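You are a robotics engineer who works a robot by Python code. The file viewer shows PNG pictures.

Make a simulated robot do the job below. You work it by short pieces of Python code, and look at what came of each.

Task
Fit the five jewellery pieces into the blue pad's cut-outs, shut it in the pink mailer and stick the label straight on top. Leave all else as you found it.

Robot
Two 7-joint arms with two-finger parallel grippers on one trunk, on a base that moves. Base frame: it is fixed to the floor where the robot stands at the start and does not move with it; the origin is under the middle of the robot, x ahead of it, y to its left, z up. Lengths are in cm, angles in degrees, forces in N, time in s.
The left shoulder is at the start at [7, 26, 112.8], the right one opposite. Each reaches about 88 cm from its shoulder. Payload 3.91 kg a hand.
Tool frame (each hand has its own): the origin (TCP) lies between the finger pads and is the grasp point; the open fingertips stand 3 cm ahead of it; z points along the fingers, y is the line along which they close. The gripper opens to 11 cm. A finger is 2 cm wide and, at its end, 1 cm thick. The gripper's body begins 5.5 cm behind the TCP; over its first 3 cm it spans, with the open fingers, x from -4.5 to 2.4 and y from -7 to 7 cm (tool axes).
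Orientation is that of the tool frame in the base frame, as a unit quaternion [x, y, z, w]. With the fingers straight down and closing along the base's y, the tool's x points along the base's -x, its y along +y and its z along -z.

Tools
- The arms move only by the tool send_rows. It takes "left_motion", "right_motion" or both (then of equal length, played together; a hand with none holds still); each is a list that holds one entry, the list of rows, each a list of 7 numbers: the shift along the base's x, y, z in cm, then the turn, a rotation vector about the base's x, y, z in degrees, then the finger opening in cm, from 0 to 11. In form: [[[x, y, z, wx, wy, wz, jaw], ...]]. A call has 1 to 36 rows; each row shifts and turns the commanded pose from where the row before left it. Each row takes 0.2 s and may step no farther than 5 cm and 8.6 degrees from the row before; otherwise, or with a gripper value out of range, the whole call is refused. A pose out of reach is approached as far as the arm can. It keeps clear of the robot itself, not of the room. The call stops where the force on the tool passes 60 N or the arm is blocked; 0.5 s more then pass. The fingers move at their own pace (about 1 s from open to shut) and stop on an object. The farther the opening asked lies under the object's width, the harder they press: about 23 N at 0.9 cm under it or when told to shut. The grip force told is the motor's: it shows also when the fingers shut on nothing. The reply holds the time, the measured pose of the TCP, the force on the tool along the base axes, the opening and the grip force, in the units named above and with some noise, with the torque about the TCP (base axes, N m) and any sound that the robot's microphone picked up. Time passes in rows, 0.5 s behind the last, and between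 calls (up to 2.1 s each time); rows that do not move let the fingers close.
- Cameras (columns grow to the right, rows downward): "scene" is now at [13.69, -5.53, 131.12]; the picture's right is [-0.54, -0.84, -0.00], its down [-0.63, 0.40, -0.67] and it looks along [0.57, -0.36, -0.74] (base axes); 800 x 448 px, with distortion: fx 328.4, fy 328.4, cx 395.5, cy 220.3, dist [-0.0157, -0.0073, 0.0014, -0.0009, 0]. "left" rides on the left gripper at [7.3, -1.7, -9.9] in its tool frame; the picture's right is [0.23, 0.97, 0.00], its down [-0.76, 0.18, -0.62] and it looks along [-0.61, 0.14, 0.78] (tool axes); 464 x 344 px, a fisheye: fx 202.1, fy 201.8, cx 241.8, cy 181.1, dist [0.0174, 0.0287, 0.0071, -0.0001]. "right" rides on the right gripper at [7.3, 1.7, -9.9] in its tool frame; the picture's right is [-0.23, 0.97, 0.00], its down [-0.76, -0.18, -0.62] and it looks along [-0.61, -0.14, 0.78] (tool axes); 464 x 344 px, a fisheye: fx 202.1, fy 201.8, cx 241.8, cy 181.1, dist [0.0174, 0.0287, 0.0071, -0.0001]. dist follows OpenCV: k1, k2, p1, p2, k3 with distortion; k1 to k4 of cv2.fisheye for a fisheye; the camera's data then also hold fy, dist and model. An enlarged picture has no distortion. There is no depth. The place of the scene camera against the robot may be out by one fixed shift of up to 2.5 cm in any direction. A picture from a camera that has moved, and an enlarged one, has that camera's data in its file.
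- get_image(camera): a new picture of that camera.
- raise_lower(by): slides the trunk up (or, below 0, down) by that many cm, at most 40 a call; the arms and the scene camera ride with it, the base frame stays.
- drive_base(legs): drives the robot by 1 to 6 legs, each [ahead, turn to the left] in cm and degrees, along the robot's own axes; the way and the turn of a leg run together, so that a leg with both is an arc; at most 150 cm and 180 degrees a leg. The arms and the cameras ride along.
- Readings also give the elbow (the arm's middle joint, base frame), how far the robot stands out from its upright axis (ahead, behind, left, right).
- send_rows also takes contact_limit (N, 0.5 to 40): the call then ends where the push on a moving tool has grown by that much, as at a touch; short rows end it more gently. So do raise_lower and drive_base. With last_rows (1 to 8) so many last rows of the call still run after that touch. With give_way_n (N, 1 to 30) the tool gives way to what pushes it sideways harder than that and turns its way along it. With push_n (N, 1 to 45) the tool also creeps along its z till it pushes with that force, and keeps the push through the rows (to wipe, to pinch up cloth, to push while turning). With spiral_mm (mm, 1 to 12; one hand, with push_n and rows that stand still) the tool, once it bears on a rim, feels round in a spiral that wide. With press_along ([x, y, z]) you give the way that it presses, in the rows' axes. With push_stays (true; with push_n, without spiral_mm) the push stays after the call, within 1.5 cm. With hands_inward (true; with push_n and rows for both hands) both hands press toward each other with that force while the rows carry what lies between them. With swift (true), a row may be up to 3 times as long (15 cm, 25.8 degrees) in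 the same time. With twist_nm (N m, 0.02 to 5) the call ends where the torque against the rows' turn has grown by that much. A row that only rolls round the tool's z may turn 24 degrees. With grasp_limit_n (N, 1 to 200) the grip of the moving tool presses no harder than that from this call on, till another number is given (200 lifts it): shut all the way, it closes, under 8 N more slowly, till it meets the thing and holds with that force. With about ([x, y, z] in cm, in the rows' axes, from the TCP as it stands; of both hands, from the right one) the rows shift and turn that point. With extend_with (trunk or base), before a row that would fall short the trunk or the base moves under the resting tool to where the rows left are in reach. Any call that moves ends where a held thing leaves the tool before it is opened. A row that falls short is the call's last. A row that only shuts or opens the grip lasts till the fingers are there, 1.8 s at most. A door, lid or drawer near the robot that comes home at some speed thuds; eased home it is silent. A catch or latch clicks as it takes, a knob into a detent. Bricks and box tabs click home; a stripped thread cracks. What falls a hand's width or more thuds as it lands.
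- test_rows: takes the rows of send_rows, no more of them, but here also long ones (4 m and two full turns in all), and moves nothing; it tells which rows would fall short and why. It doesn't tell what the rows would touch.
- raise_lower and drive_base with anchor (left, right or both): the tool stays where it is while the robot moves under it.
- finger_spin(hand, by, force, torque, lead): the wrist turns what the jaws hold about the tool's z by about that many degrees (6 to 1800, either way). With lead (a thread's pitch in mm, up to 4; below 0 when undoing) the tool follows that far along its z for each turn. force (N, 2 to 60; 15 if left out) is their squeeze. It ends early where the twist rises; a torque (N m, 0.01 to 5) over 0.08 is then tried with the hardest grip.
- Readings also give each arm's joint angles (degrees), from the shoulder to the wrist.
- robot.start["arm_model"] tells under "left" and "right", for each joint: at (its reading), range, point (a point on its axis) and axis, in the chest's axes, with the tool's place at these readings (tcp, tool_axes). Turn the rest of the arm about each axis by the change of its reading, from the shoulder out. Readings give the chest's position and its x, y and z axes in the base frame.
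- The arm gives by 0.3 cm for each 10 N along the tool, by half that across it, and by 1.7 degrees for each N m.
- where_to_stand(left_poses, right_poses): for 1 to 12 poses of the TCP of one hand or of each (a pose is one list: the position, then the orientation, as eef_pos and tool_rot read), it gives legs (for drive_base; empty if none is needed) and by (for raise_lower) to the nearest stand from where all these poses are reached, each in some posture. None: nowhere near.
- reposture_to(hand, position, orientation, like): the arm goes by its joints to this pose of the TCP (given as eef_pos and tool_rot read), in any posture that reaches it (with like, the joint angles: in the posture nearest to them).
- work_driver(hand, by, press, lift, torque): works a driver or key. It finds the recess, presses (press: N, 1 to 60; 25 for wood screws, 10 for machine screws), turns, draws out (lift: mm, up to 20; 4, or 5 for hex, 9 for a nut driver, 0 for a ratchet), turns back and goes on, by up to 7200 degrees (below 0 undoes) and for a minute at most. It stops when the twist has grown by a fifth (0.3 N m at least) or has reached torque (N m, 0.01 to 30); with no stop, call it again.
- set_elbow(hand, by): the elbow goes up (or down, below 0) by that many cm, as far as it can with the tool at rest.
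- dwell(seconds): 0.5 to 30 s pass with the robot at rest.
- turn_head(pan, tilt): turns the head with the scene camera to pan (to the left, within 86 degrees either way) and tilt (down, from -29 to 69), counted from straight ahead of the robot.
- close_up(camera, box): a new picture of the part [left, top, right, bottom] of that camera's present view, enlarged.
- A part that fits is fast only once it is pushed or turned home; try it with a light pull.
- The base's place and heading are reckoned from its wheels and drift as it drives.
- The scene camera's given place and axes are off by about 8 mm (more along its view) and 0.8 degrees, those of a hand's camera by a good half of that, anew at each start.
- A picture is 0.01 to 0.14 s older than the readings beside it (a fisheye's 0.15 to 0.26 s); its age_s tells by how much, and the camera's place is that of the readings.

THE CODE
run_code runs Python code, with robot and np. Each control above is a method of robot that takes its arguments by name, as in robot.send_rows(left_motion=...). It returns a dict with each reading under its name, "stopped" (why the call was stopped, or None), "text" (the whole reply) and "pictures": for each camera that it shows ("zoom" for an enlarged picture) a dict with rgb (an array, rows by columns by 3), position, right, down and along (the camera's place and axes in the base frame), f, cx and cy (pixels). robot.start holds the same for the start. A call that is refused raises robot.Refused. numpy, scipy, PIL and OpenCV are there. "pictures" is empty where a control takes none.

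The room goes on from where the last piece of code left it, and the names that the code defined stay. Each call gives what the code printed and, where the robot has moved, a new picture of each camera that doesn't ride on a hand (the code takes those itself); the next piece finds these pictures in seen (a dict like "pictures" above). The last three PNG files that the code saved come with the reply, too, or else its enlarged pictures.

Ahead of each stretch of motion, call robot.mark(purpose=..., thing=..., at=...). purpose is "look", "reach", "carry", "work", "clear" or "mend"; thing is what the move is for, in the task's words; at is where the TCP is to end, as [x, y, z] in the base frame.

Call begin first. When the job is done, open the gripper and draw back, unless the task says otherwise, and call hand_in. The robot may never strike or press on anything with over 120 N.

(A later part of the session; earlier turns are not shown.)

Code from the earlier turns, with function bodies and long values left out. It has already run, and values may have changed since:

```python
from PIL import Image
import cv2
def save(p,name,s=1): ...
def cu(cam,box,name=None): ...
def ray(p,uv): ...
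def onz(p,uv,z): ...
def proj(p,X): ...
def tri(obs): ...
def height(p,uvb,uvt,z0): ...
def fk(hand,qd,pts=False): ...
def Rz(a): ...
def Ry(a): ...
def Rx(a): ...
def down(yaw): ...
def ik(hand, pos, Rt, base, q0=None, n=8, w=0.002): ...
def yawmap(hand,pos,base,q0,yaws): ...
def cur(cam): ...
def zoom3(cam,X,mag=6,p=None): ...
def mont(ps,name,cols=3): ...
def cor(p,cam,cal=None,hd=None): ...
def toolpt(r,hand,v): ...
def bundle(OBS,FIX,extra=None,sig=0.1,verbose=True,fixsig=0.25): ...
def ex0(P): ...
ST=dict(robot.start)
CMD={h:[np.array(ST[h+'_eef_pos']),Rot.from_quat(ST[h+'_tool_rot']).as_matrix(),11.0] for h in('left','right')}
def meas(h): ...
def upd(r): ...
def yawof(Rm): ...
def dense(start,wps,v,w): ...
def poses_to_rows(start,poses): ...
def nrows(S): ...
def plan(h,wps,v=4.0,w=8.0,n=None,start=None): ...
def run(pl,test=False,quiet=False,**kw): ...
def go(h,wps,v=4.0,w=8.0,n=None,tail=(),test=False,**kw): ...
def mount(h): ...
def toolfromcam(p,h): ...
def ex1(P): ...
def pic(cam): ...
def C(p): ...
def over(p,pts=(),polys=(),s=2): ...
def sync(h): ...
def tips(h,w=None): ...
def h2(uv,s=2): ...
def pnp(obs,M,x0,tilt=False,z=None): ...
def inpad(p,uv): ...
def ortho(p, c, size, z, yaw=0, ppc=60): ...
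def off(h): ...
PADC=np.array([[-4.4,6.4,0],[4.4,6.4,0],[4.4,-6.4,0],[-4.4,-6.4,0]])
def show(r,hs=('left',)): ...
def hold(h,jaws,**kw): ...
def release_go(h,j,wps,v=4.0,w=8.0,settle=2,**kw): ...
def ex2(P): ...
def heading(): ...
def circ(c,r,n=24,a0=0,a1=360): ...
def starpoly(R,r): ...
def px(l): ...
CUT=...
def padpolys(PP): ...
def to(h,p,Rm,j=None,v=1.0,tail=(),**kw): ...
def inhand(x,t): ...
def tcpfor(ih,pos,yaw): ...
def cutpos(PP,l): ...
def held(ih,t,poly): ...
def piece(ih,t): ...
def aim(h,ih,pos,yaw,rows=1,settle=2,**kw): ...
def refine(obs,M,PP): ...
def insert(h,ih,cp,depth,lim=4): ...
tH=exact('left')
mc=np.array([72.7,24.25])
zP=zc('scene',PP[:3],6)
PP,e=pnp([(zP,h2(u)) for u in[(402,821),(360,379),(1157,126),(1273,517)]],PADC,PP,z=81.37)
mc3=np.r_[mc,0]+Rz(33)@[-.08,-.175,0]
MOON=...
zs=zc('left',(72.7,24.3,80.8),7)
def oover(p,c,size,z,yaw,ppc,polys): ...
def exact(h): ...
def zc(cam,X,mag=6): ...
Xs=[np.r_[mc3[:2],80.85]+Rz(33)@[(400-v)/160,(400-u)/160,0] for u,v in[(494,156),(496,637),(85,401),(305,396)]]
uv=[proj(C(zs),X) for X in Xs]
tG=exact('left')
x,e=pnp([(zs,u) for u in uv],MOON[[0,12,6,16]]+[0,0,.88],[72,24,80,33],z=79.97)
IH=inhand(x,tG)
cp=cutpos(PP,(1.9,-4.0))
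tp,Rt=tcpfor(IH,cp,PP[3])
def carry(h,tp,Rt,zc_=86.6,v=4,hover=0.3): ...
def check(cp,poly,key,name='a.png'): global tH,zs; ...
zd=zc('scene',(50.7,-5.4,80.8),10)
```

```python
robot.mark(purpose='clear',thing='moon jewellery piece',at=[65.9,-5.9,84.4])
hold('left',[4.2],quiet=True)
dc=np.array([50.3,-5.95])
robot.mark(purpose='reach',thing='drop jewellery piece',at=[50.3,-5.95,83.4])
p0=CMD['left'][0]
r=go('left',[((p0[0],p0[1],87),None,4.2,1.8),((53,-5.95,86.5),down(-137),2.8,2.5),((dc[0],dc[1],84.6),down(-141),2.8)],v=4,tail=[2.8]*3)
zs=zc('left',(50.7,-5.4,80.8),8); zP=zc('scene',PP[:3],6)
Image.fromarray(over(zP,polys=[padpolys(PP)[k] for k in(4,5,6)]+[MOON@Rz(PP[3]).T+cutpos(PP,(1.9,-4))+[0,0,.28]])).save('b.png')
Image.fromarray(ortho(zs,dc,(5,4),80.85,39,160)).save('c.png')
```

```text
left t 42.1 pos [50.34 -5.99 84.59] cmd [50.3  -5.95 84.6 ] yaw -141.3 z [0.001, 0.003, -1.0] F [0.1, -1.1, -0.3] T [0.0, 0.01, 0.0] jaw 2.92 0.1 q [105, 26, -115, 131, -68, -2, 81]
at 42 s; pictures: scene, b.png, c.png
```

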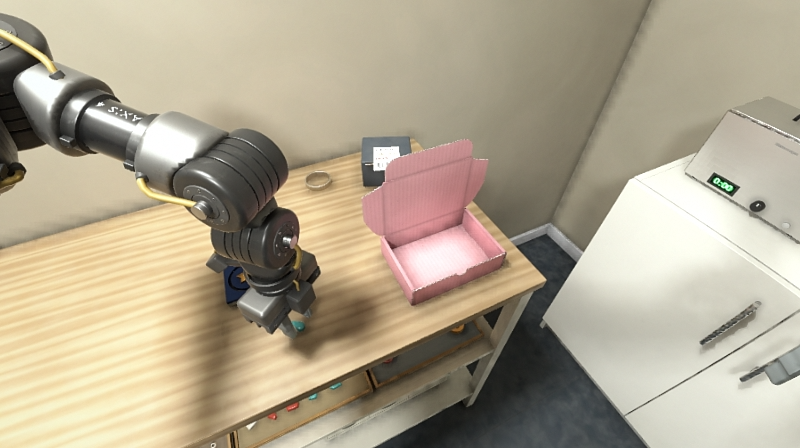

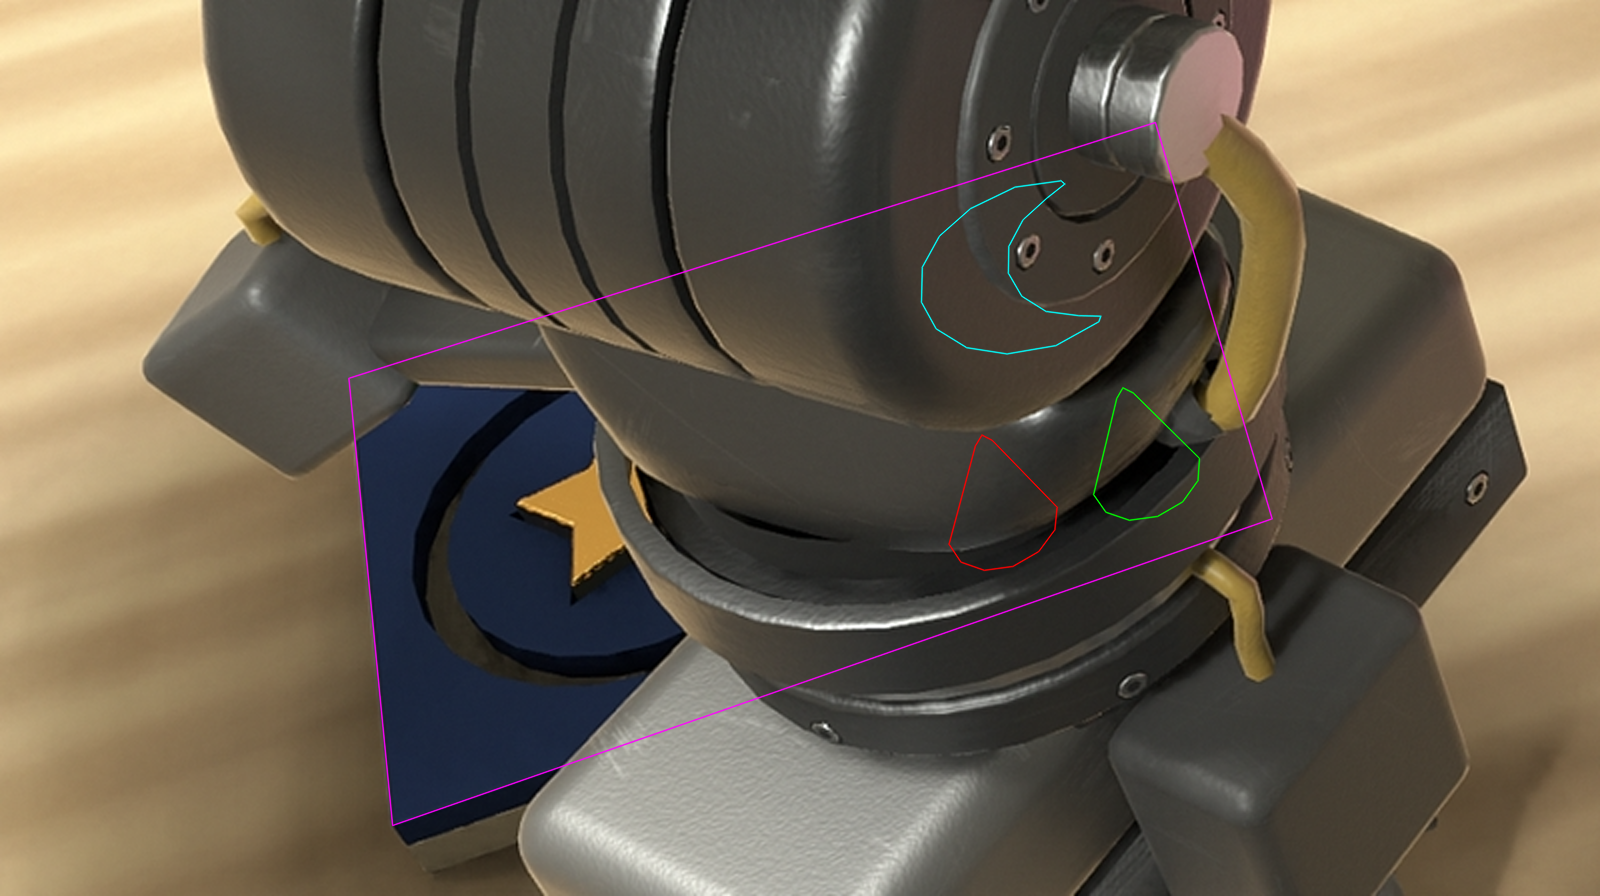

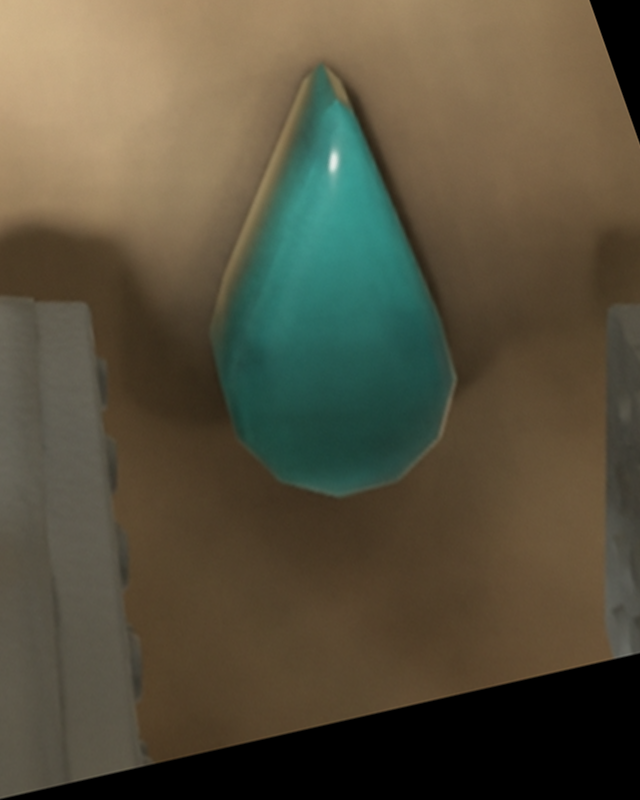

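```python
def opx(p,c,size,z,yaw,ppc,l): return [proj(C(p),np.r_[c[:2],z]+Rz(yaw)@[(size[0]*ppc/2-v)/ppc,(size[1]*ppc/2-u)/ppc,0]) for u,v in l]
uv=opx(zs,dc,(5,4),80.85,39,160,[(456,379),(441,438),(398,481),(339,497),(280,481),(238,439),(210,333),(321,63)])
uvS=opx(zd,np.array([50.7,-5.4]),(4,4),80.85,25,160,[(305,145)])
DROP=np.r_[circ((0,0),.75,6,90,270),[[1.62,-.1,0],[1.77,0,0],[1.62,.1,0]]]
for hh in(.55,.6,.7):
    x,e=pnp([(zs,u) for u in uv],np.r_[DROP[[6,5,4,3,2,1]]+[0,0,hh],DROP[[0,8]]],[50,-6,80,39],z=79.97);print(hh,x,e)
x,e=pnp([(zs,u) for u in uv],np.r_[DROP[[6,5,4,3,2,1]]+[0,0,.6],DROP[[0,8]]],[50,-6,80,39],z=79.97)
g=x[:3]+Rz(x[3])@[.15,0,0]; g[2]=83.22; xd=x
r=to('left',g,down(x[3]-180),2.2,tail=[0.4,0.4],grasp_limit_n=9)
zs=zc('left',(50.7,-5.4,80.6),8); tG=exact('left')
Image.fromarray(oover(zs,x,(5,4),80.57,x[3],160,[DROP])).save('a.png')
```

```text
0.55 [50.38 -6.1  79.97 39.41] [0.01 0.01 0.01 0.01 0.01 0.01 0.02 0.03]
0.6 [50.39 -6.08 79.97 39.44] [0.01 0.01 0.   0.   0.   0.01 0.   0.02]
0.7 [50.41 -6.05 79.97 39.48] [0.01 0.01 0.01 0.01 0.02 0.01 0.04 0.02]
left t 44.2 pos [50.63 -5.92 83.25] cmd [50.5  -5.99 83.22] yaw -140.6 z [-0.003, -0.003, -1.0] F [0.3, -1.3, 0.3] T [0.0, 0.0, 0.03] jaw 1.42 7.1 q [103, 26, -116, 129, -67, -4, 80]
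at 44 s; pictures: scene, a.png
```

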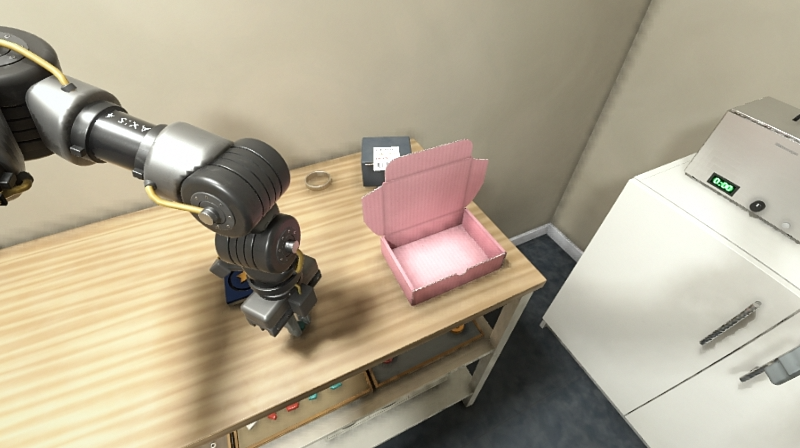

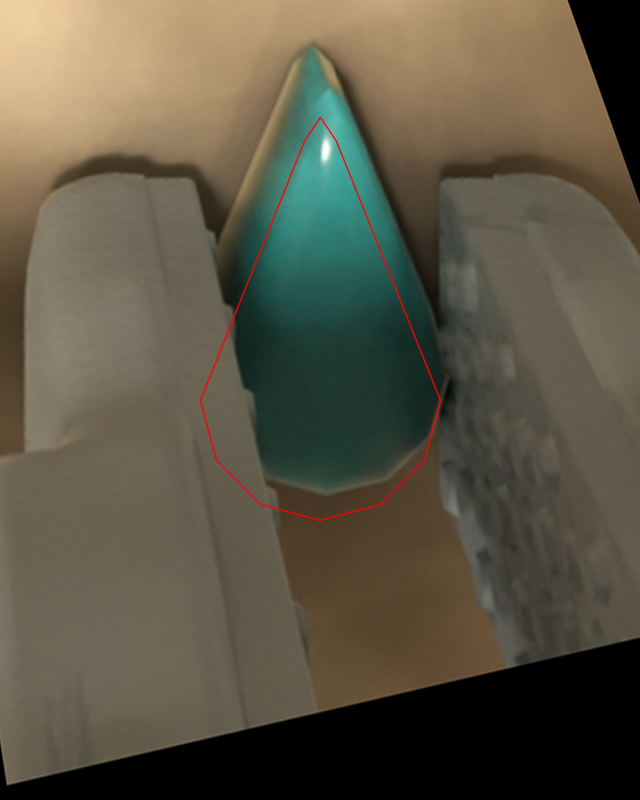

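```python
uv=opx(zs,xd,(5,4),80.57,xd[3],160,[(386,479),(326,495),(311,41),(327,90)])
x,e=pnp([(zs,u) for u in uv],np.r_[DROP[[4,3]]+[0,0,.6],DROP[[8]],DROP[[8]]+[0,0,.6]],xd,z=79.97);print(x,e)
IH=inhand(x,tG); cp=cutpos(PP,(-2.8,-2.6)); tp,Rt=tcpfor(IH,cp,PP[3]);print(tp,yawof(Rt))
robot.mark(purpose='carry',thing='drop jewellery piece',at=[float(v) for v in tp-[0,0,.25]])
r=carry('left',tp-[.06,.03,0],Rt,zc_=86.4)
check(cp,DROP,'d1'); zw=zc('left',cp+[3,0,0],3);Image.fromarray(over(zw,polys=[padpolys(PP)[k] for k in(1,5,6)]+[MOON@Rz(PP[3]).T+cutpos(PP,(1.9,-4))+[0,0,.28]])).save('b.png')
zP=zc('scene',cp,10);Image.fromarray(over(zP,polys=[padpolys(PP)[4],held(IH,tH,DROP),padpolys(PP)[5]])).save('c.png')
```

```text
[50.55 -6.   79.97 39.17] [0.02 0.02 0.04 0.01]
[61.26 -4.34 84.65] 179.80903647550917
left t 46.6 pos [61.2  -4.26 84.95] cmd [61.2  -4.37 84.95] yaw 179.8 z [-0.01, -0.001, -1.0] F [0.4, -0.4, 0.0] T [-0.03, 0.02, -0.01] jaw 1.42 7.1 q [106, 34, -119, 113, -66, 5, 16]
piece-cut [-0.08  0.08  0.31] -0.030559461501474372
at 47 s; pictures: scene, a.png, b.png, c.png
```

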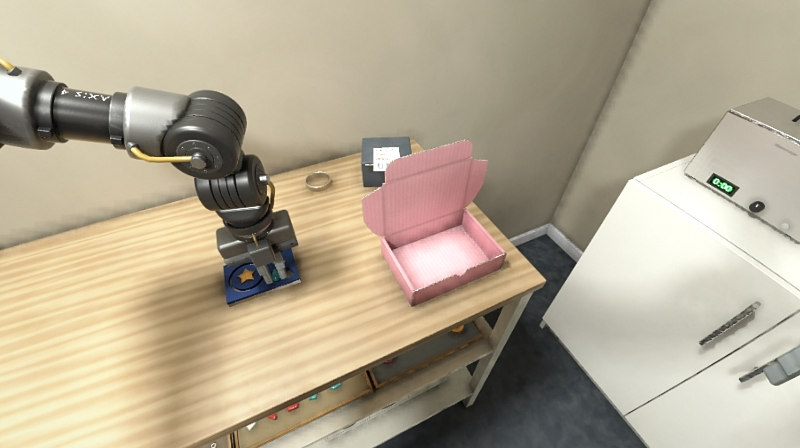

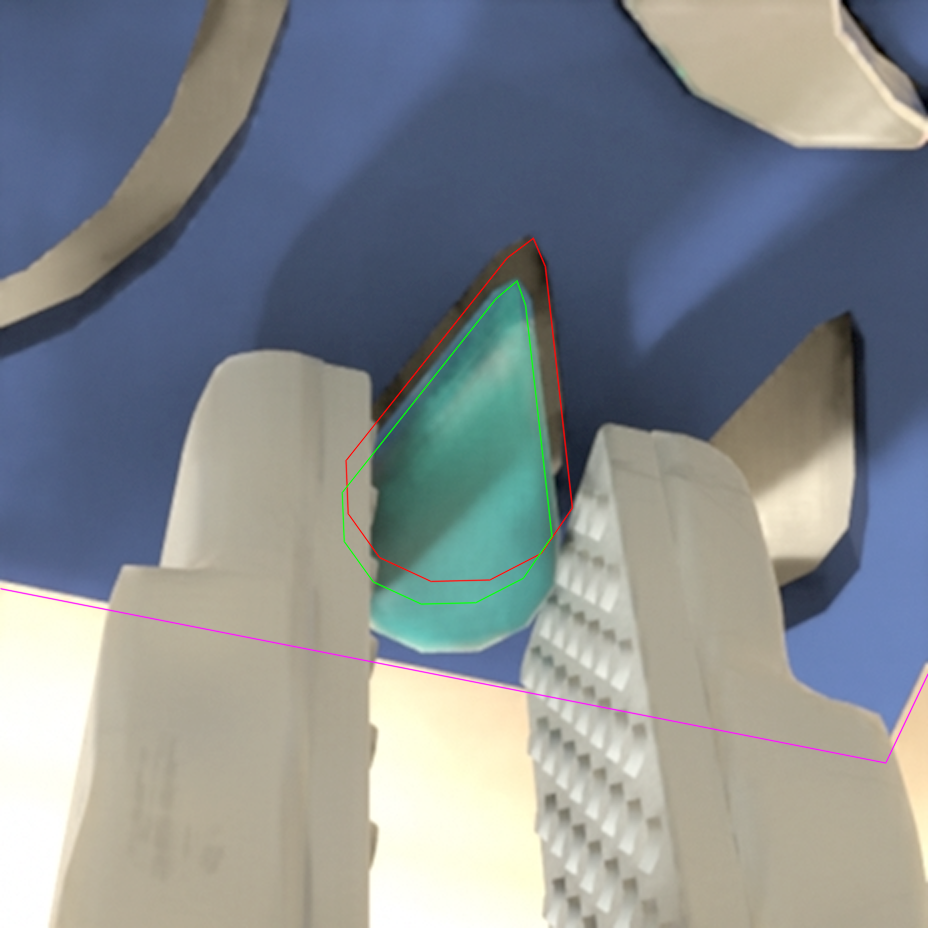

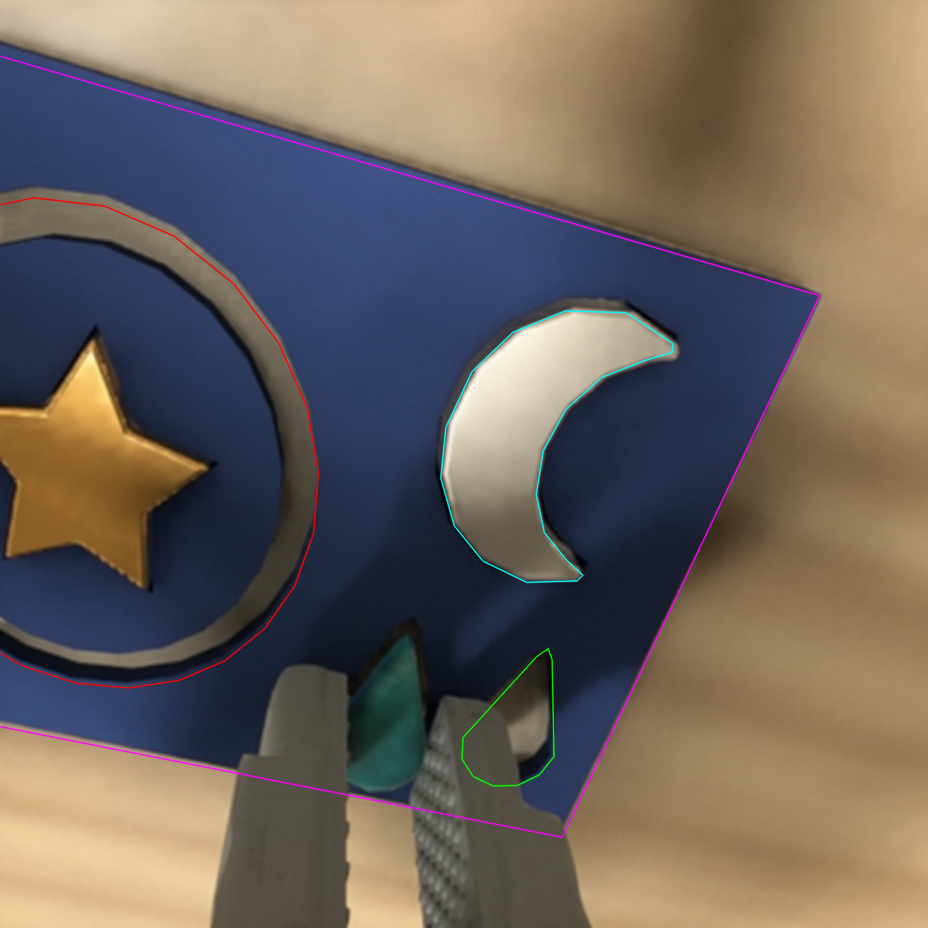

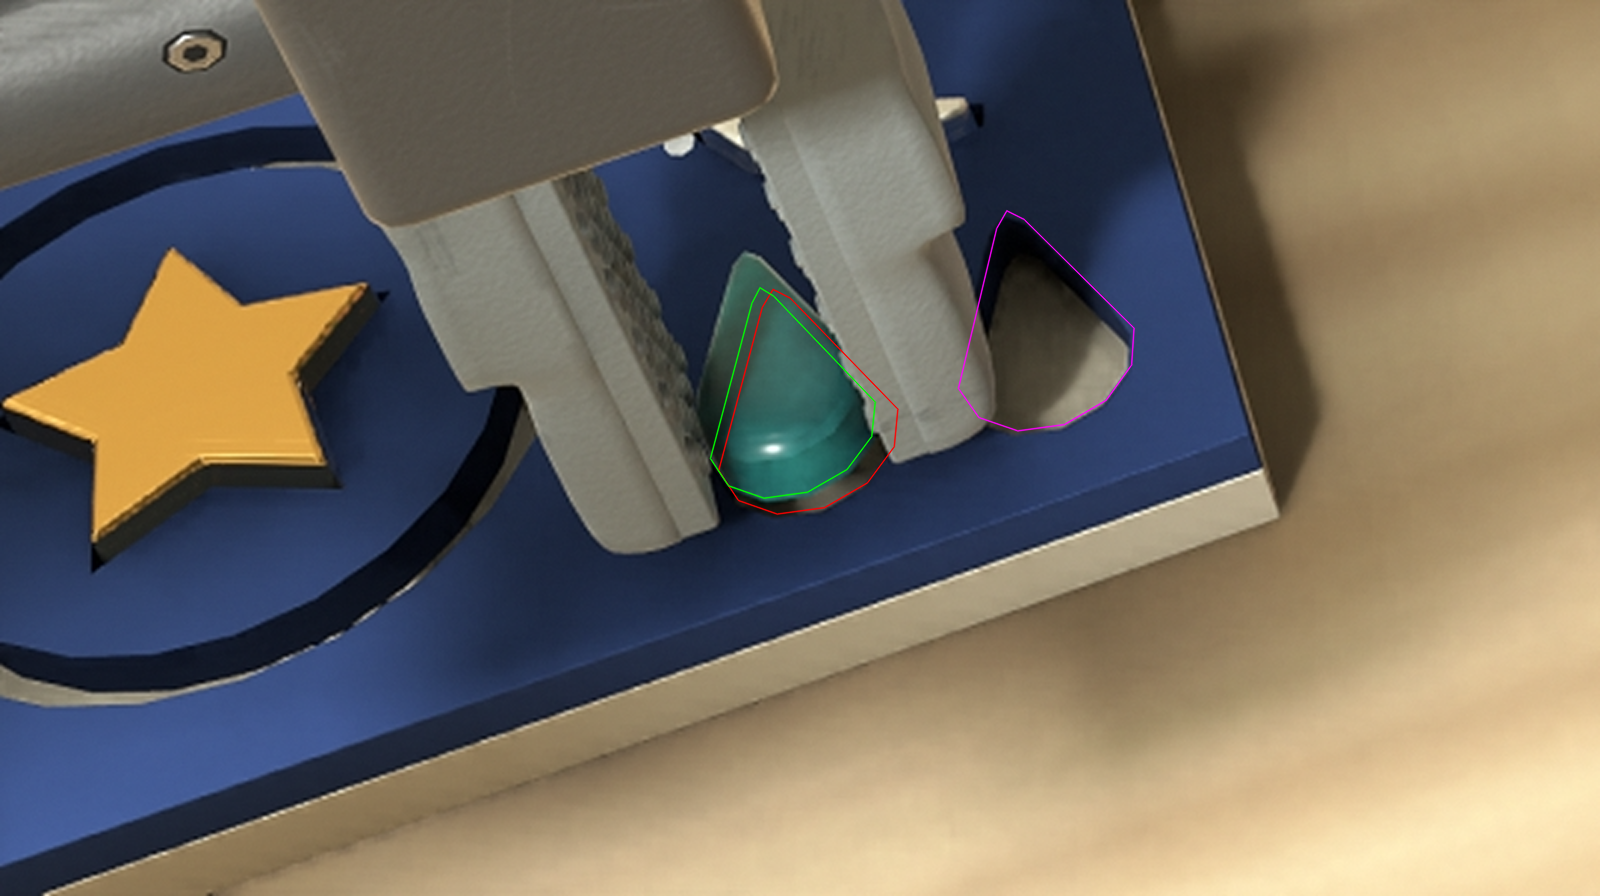

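```python
robot.mark(purpose='work',thing='drop jewellery piece',at=[float(v) for v in tp-[0,0,.25]])
r=insert('left',IH,cp+[0.0,0.02,0],0.25); check(cp,DROP+[0,0,.6],'d1')
zP=zc('scene',cp,10);save(zP,'b.png')
zb=zc('scene',(86.4,-18.7,81),10); Image.fromarray(oover(zb,(86.4,-18.7),(10,9),81.3,0,90,[circ((0,0),3.2),circ((0,0),2.85)])).save('c.png')
```

```text
shift [ 0.08 -0.06 -0.31]
left t 47.9 pos [61.27 -4.4  84.43] cmd [61.28 -4.31 84.4 ] yaw 179.7 z [-0.009, -0.001, -1.0] F [-0.3, -0.2, 0.0] T [-0.02, 0.03, 0.02] jaw 1.42 7.2 q [105, 34, -119, 112, -66, 5, 16]
   piece vs cut-out [-0.01 -0.08 -0.22]
piece-cut [-0.01 -0.06 -0.22] -0.07815890090268873
at 48 s; pictures: scene, a.png, b.png, c.png
```

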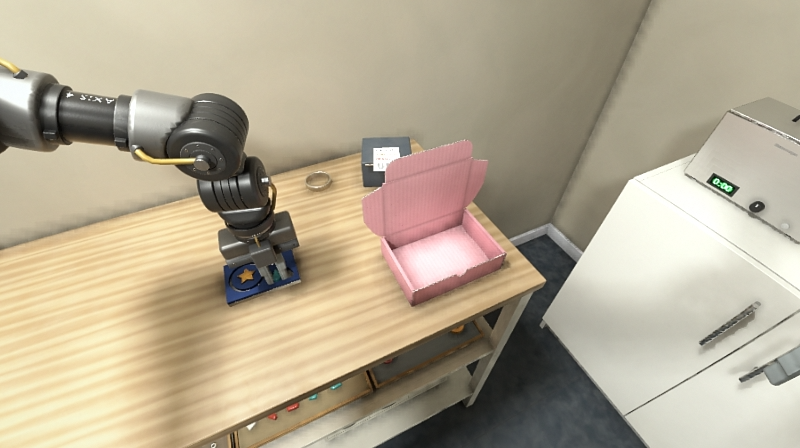

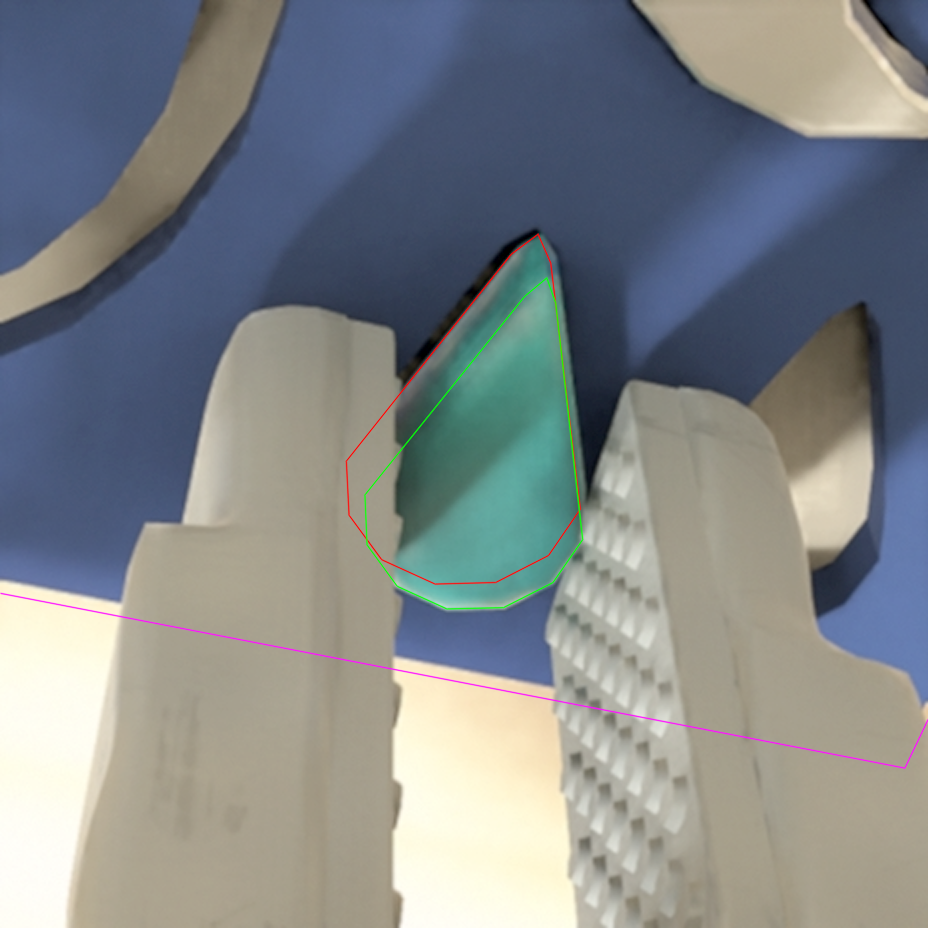

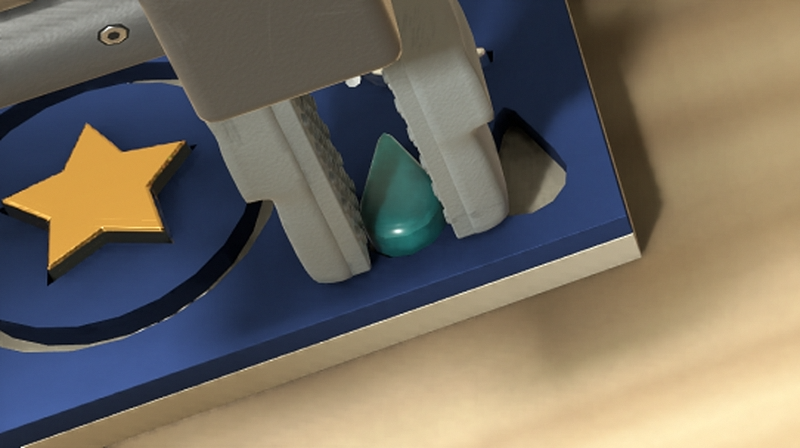

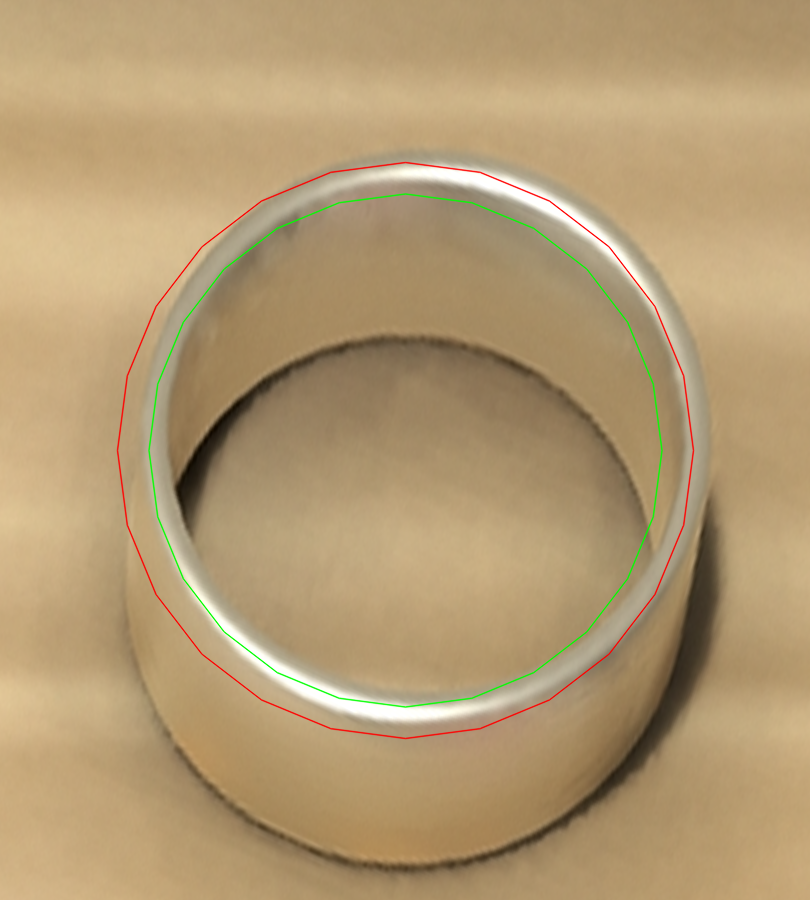

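```python
bc=np.array([86.53,-18.96]); Rb=Rz(-31)@Ry(-18)@down(-180)
gb=np.r_[bc,79.97+0.68]-Rb[:,2]*3; print(gb)
p0=CMD['left'][0]
wps=[((p0[0],p0[1],87.3),None,2.2,1.8),(gb+[-3,1.8,3.6],Rb,7.6,2.5),(gb-Rb[:,2]*1.7,Rb,7.6)]
if 'every' in go('left',wps+[(gb,Rb,7)],test=True):
    robot.mark(purpose='clear',thing='drop jewellery piece',at=[61.3,-4.4,84.4])
    hold('left',[2.2],quiet=True)
    robot.mark(purpose='reach',thing='bangle jewellery piece',at=[float(v) for v in gb])
    r=go('left',wps,tail=[7.6]*3)
    zs=zc('left',(86.5,-19,80.6),4); save(pic('left'),'a.png',2)
    Image.fromarray(oover(zs,bc,(9,9),81.32,0,90,[circ((0,0),3.2),circ((0,0),2.85)])).save('b.png')
    zP=zc('scene',PP[:3],6); Image.fromarray(over(zP,polys=[padpolys(PP)[k] for k in(5,6)])).save('c.png')
```

```text
[ 85.74 -18.48  83.5 ]
11 rows: every row is in reach
left t 51.4 pos [ 85.38 -18.19  85.13] cmd [ 85.29 -18.21  85.12] yaw 149.2 z [0.27, -0.16, -0.949] F [-0.8, -0.3, -0.1] T [-0.01, 0.03, -0.04] jaw 7.44 0.1 q [96, 10, -126, 42, -54, 19, -49]
at 51 s; pictures: scene, a.png, b.png, c.png
```

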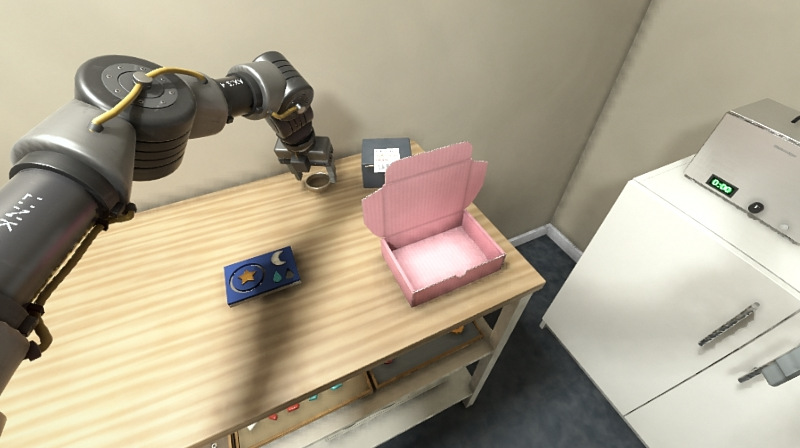

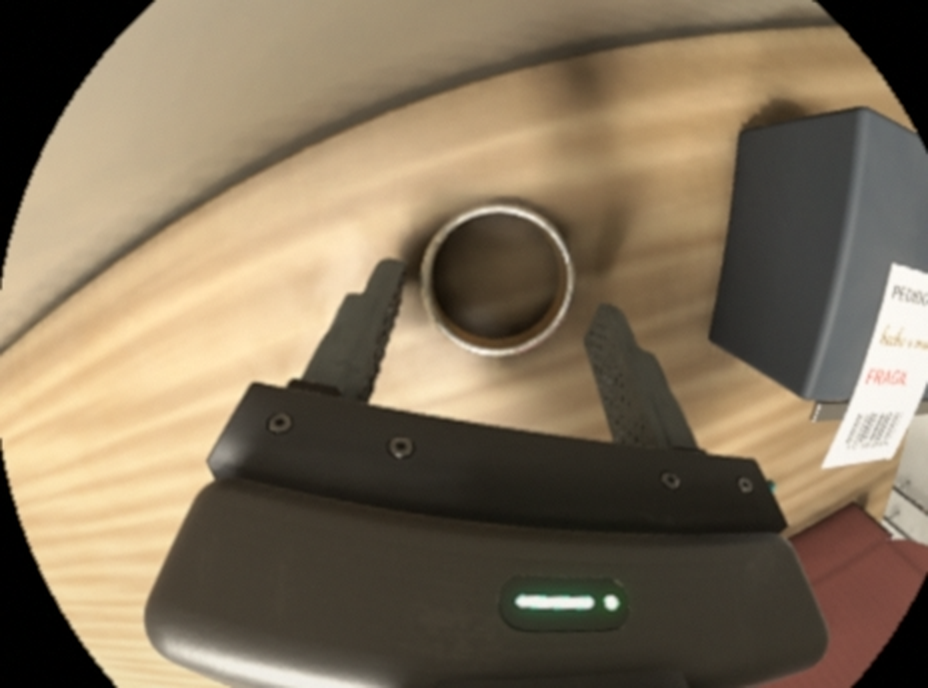

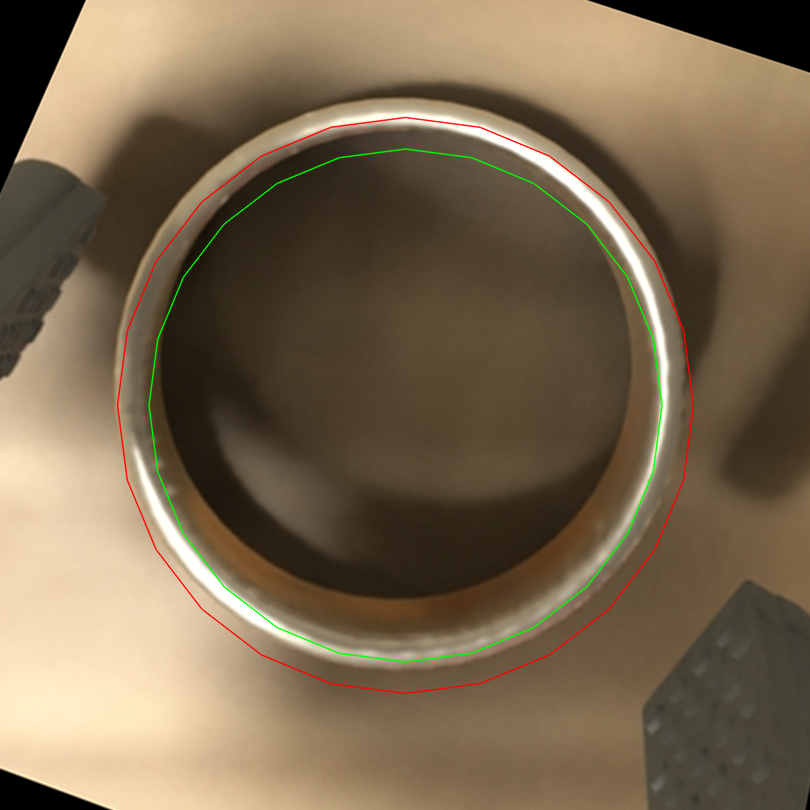

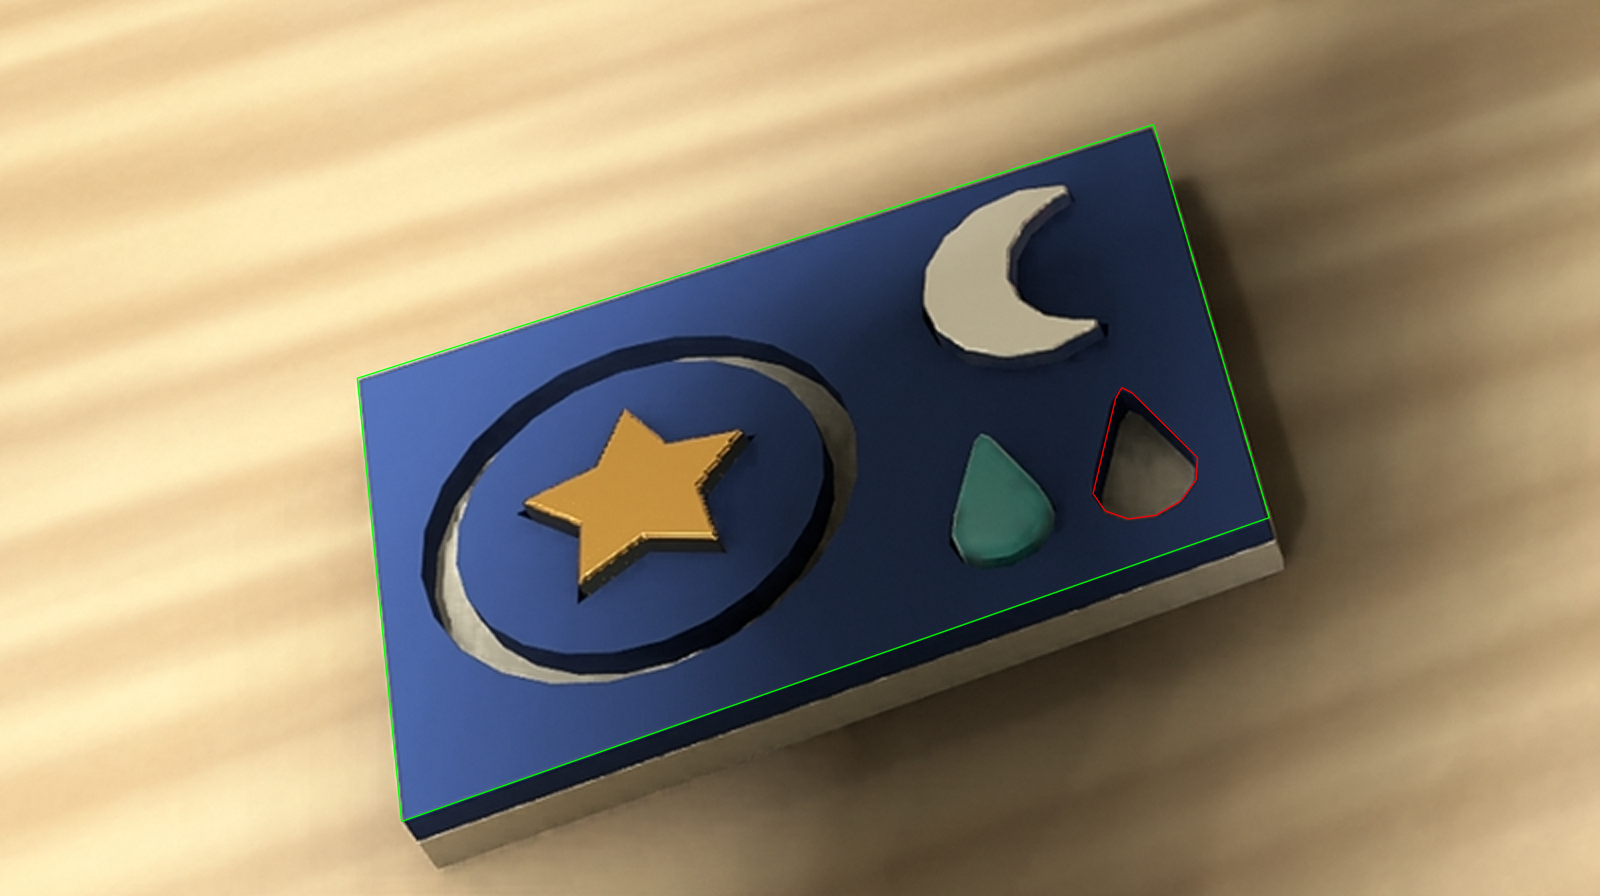

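```python
pl=pic('left');pl['cam']='left'; d2=onz(C(pl),(386,243.5),80.4);print(d2)
zE=[zc('left',X,m) for X,m in[(d2,7),((78,-32,87),5),((85,-34,87),5),((61,-44,84),6),((82,-28,83),4),((63,-44,92),5)]]
mont(zE,'a.png')
zM=zc('scene',(59,-33,90),2.4); save(zM,'b.png',2); zL=zc('scene',(81,-35,87),7); save(zL,'c.png',2)
```

```text
[ 67.69 -33.31  80.4 ]
a.png tile 500 500
at 51 s; pictures: a.png, b.png, c.png
```

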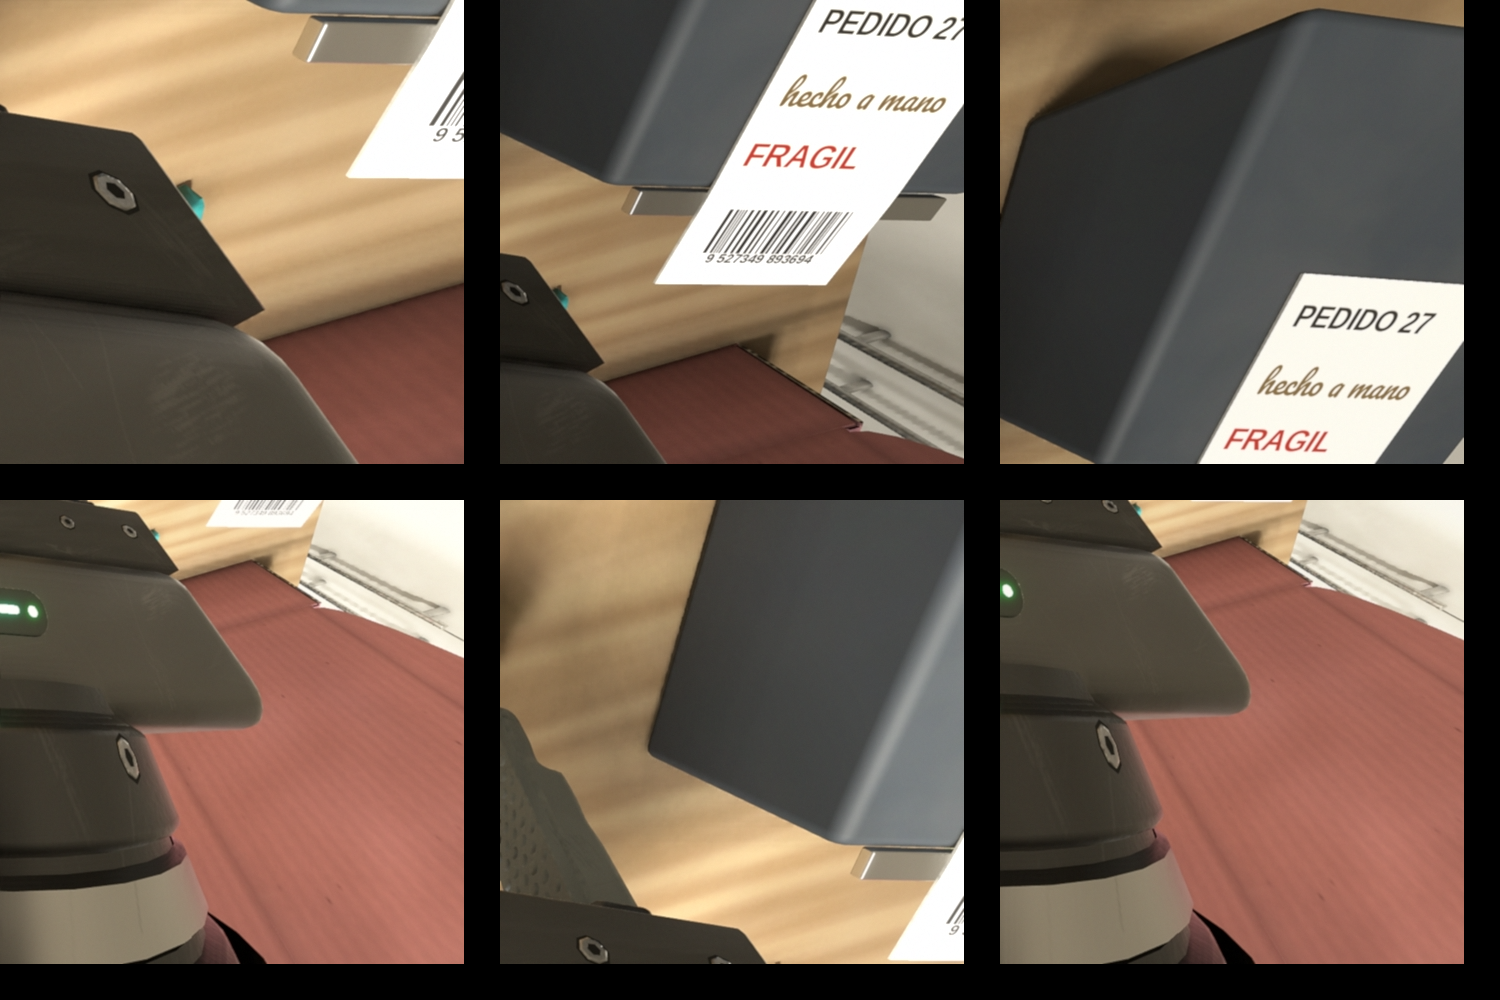

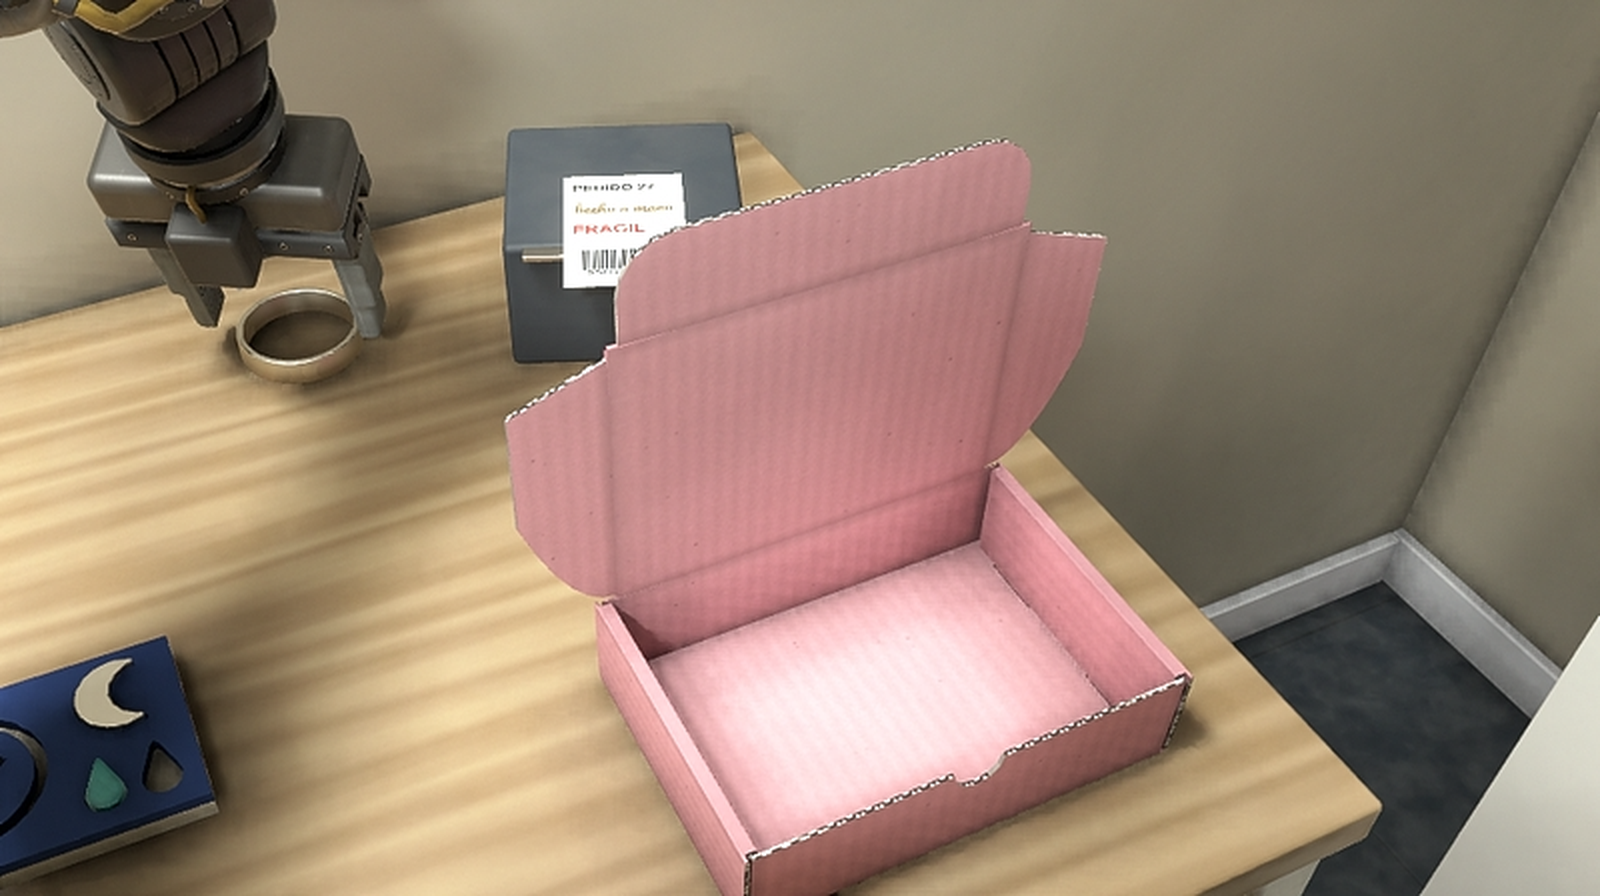

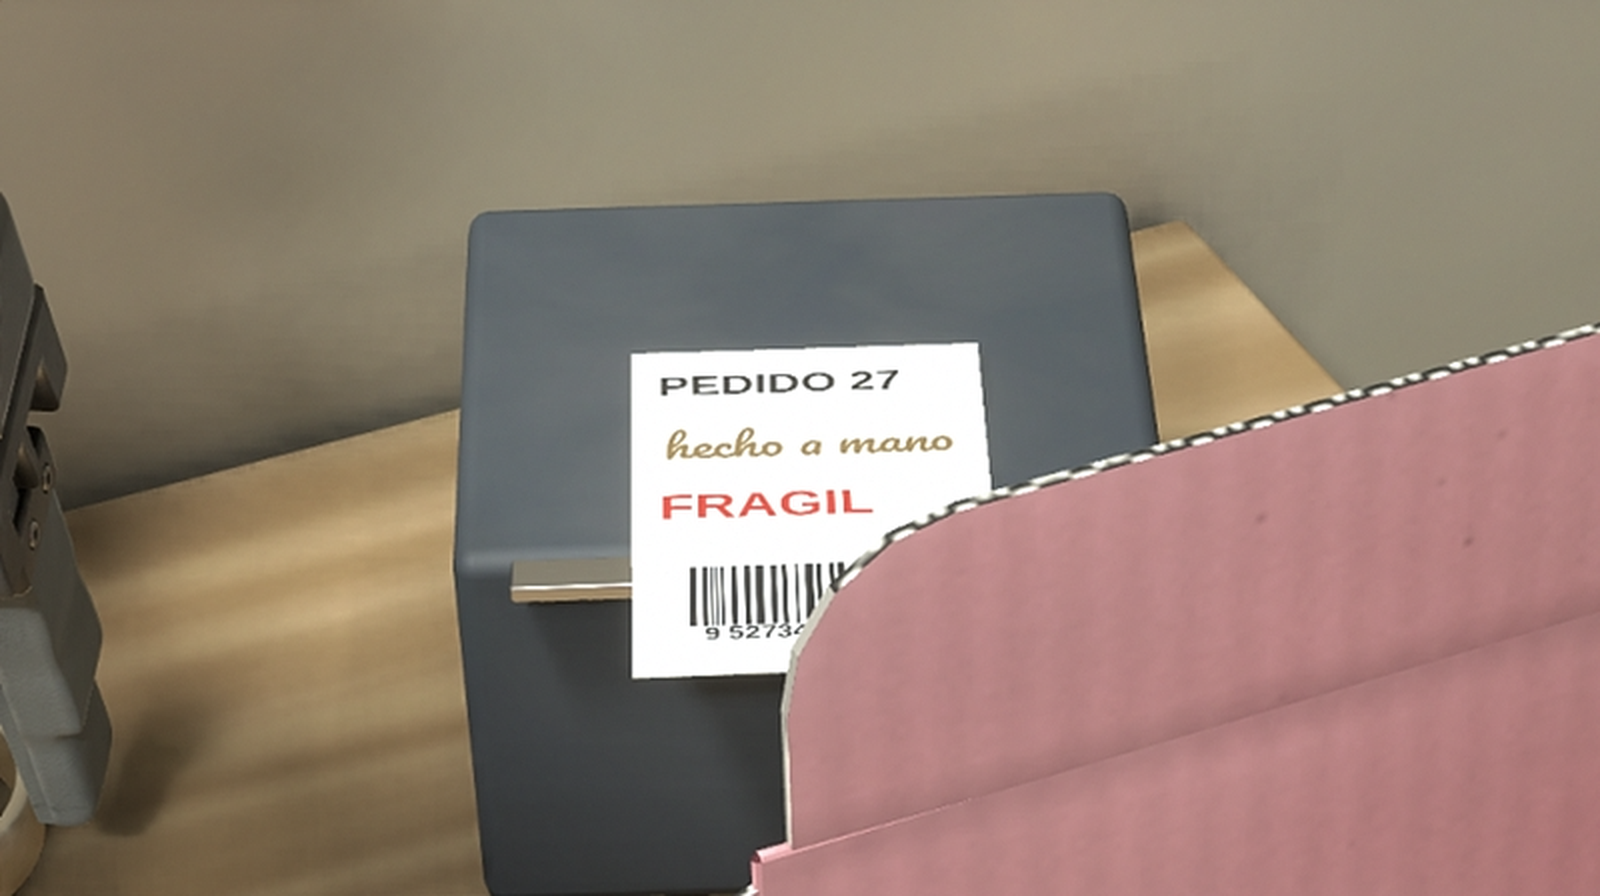

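```python
bc=np.array([86.75,-18.9]); gb=np.r_[bc,79.97+0.7]-Rb[:,2]*3
r=to('left',gb,Rb,7.1,tail=[5.2,5.2],grasp_limit_n=12)
zs=zc('left',(86.7,-19,80.6),4); tG=exact('left')
Image.fromarray(oover(zs,bc,(9,9),81.25,0,90,[circ((0,0),3.2,48),circ((0,0),2.85,48)])).save('b.png')
zE2=zc('left',(67,-33,80.4),7); save(zE2,'a.png',2)
```

```text
left t 53.7 pos [ 85.92 -18.57  83.46] cmd [ 85.96 -18.42  83.52] yaw 149.1 z [0.265, -0.156, -0.952] F [0.2, -1.0, -0.2] T [0.03, 0.04, -0.02] jaw 6.28 11.3 q [93, 8, -129, 35, -52, 22, -51]
at 54 s; pictures: scene, b.png, a.png
```

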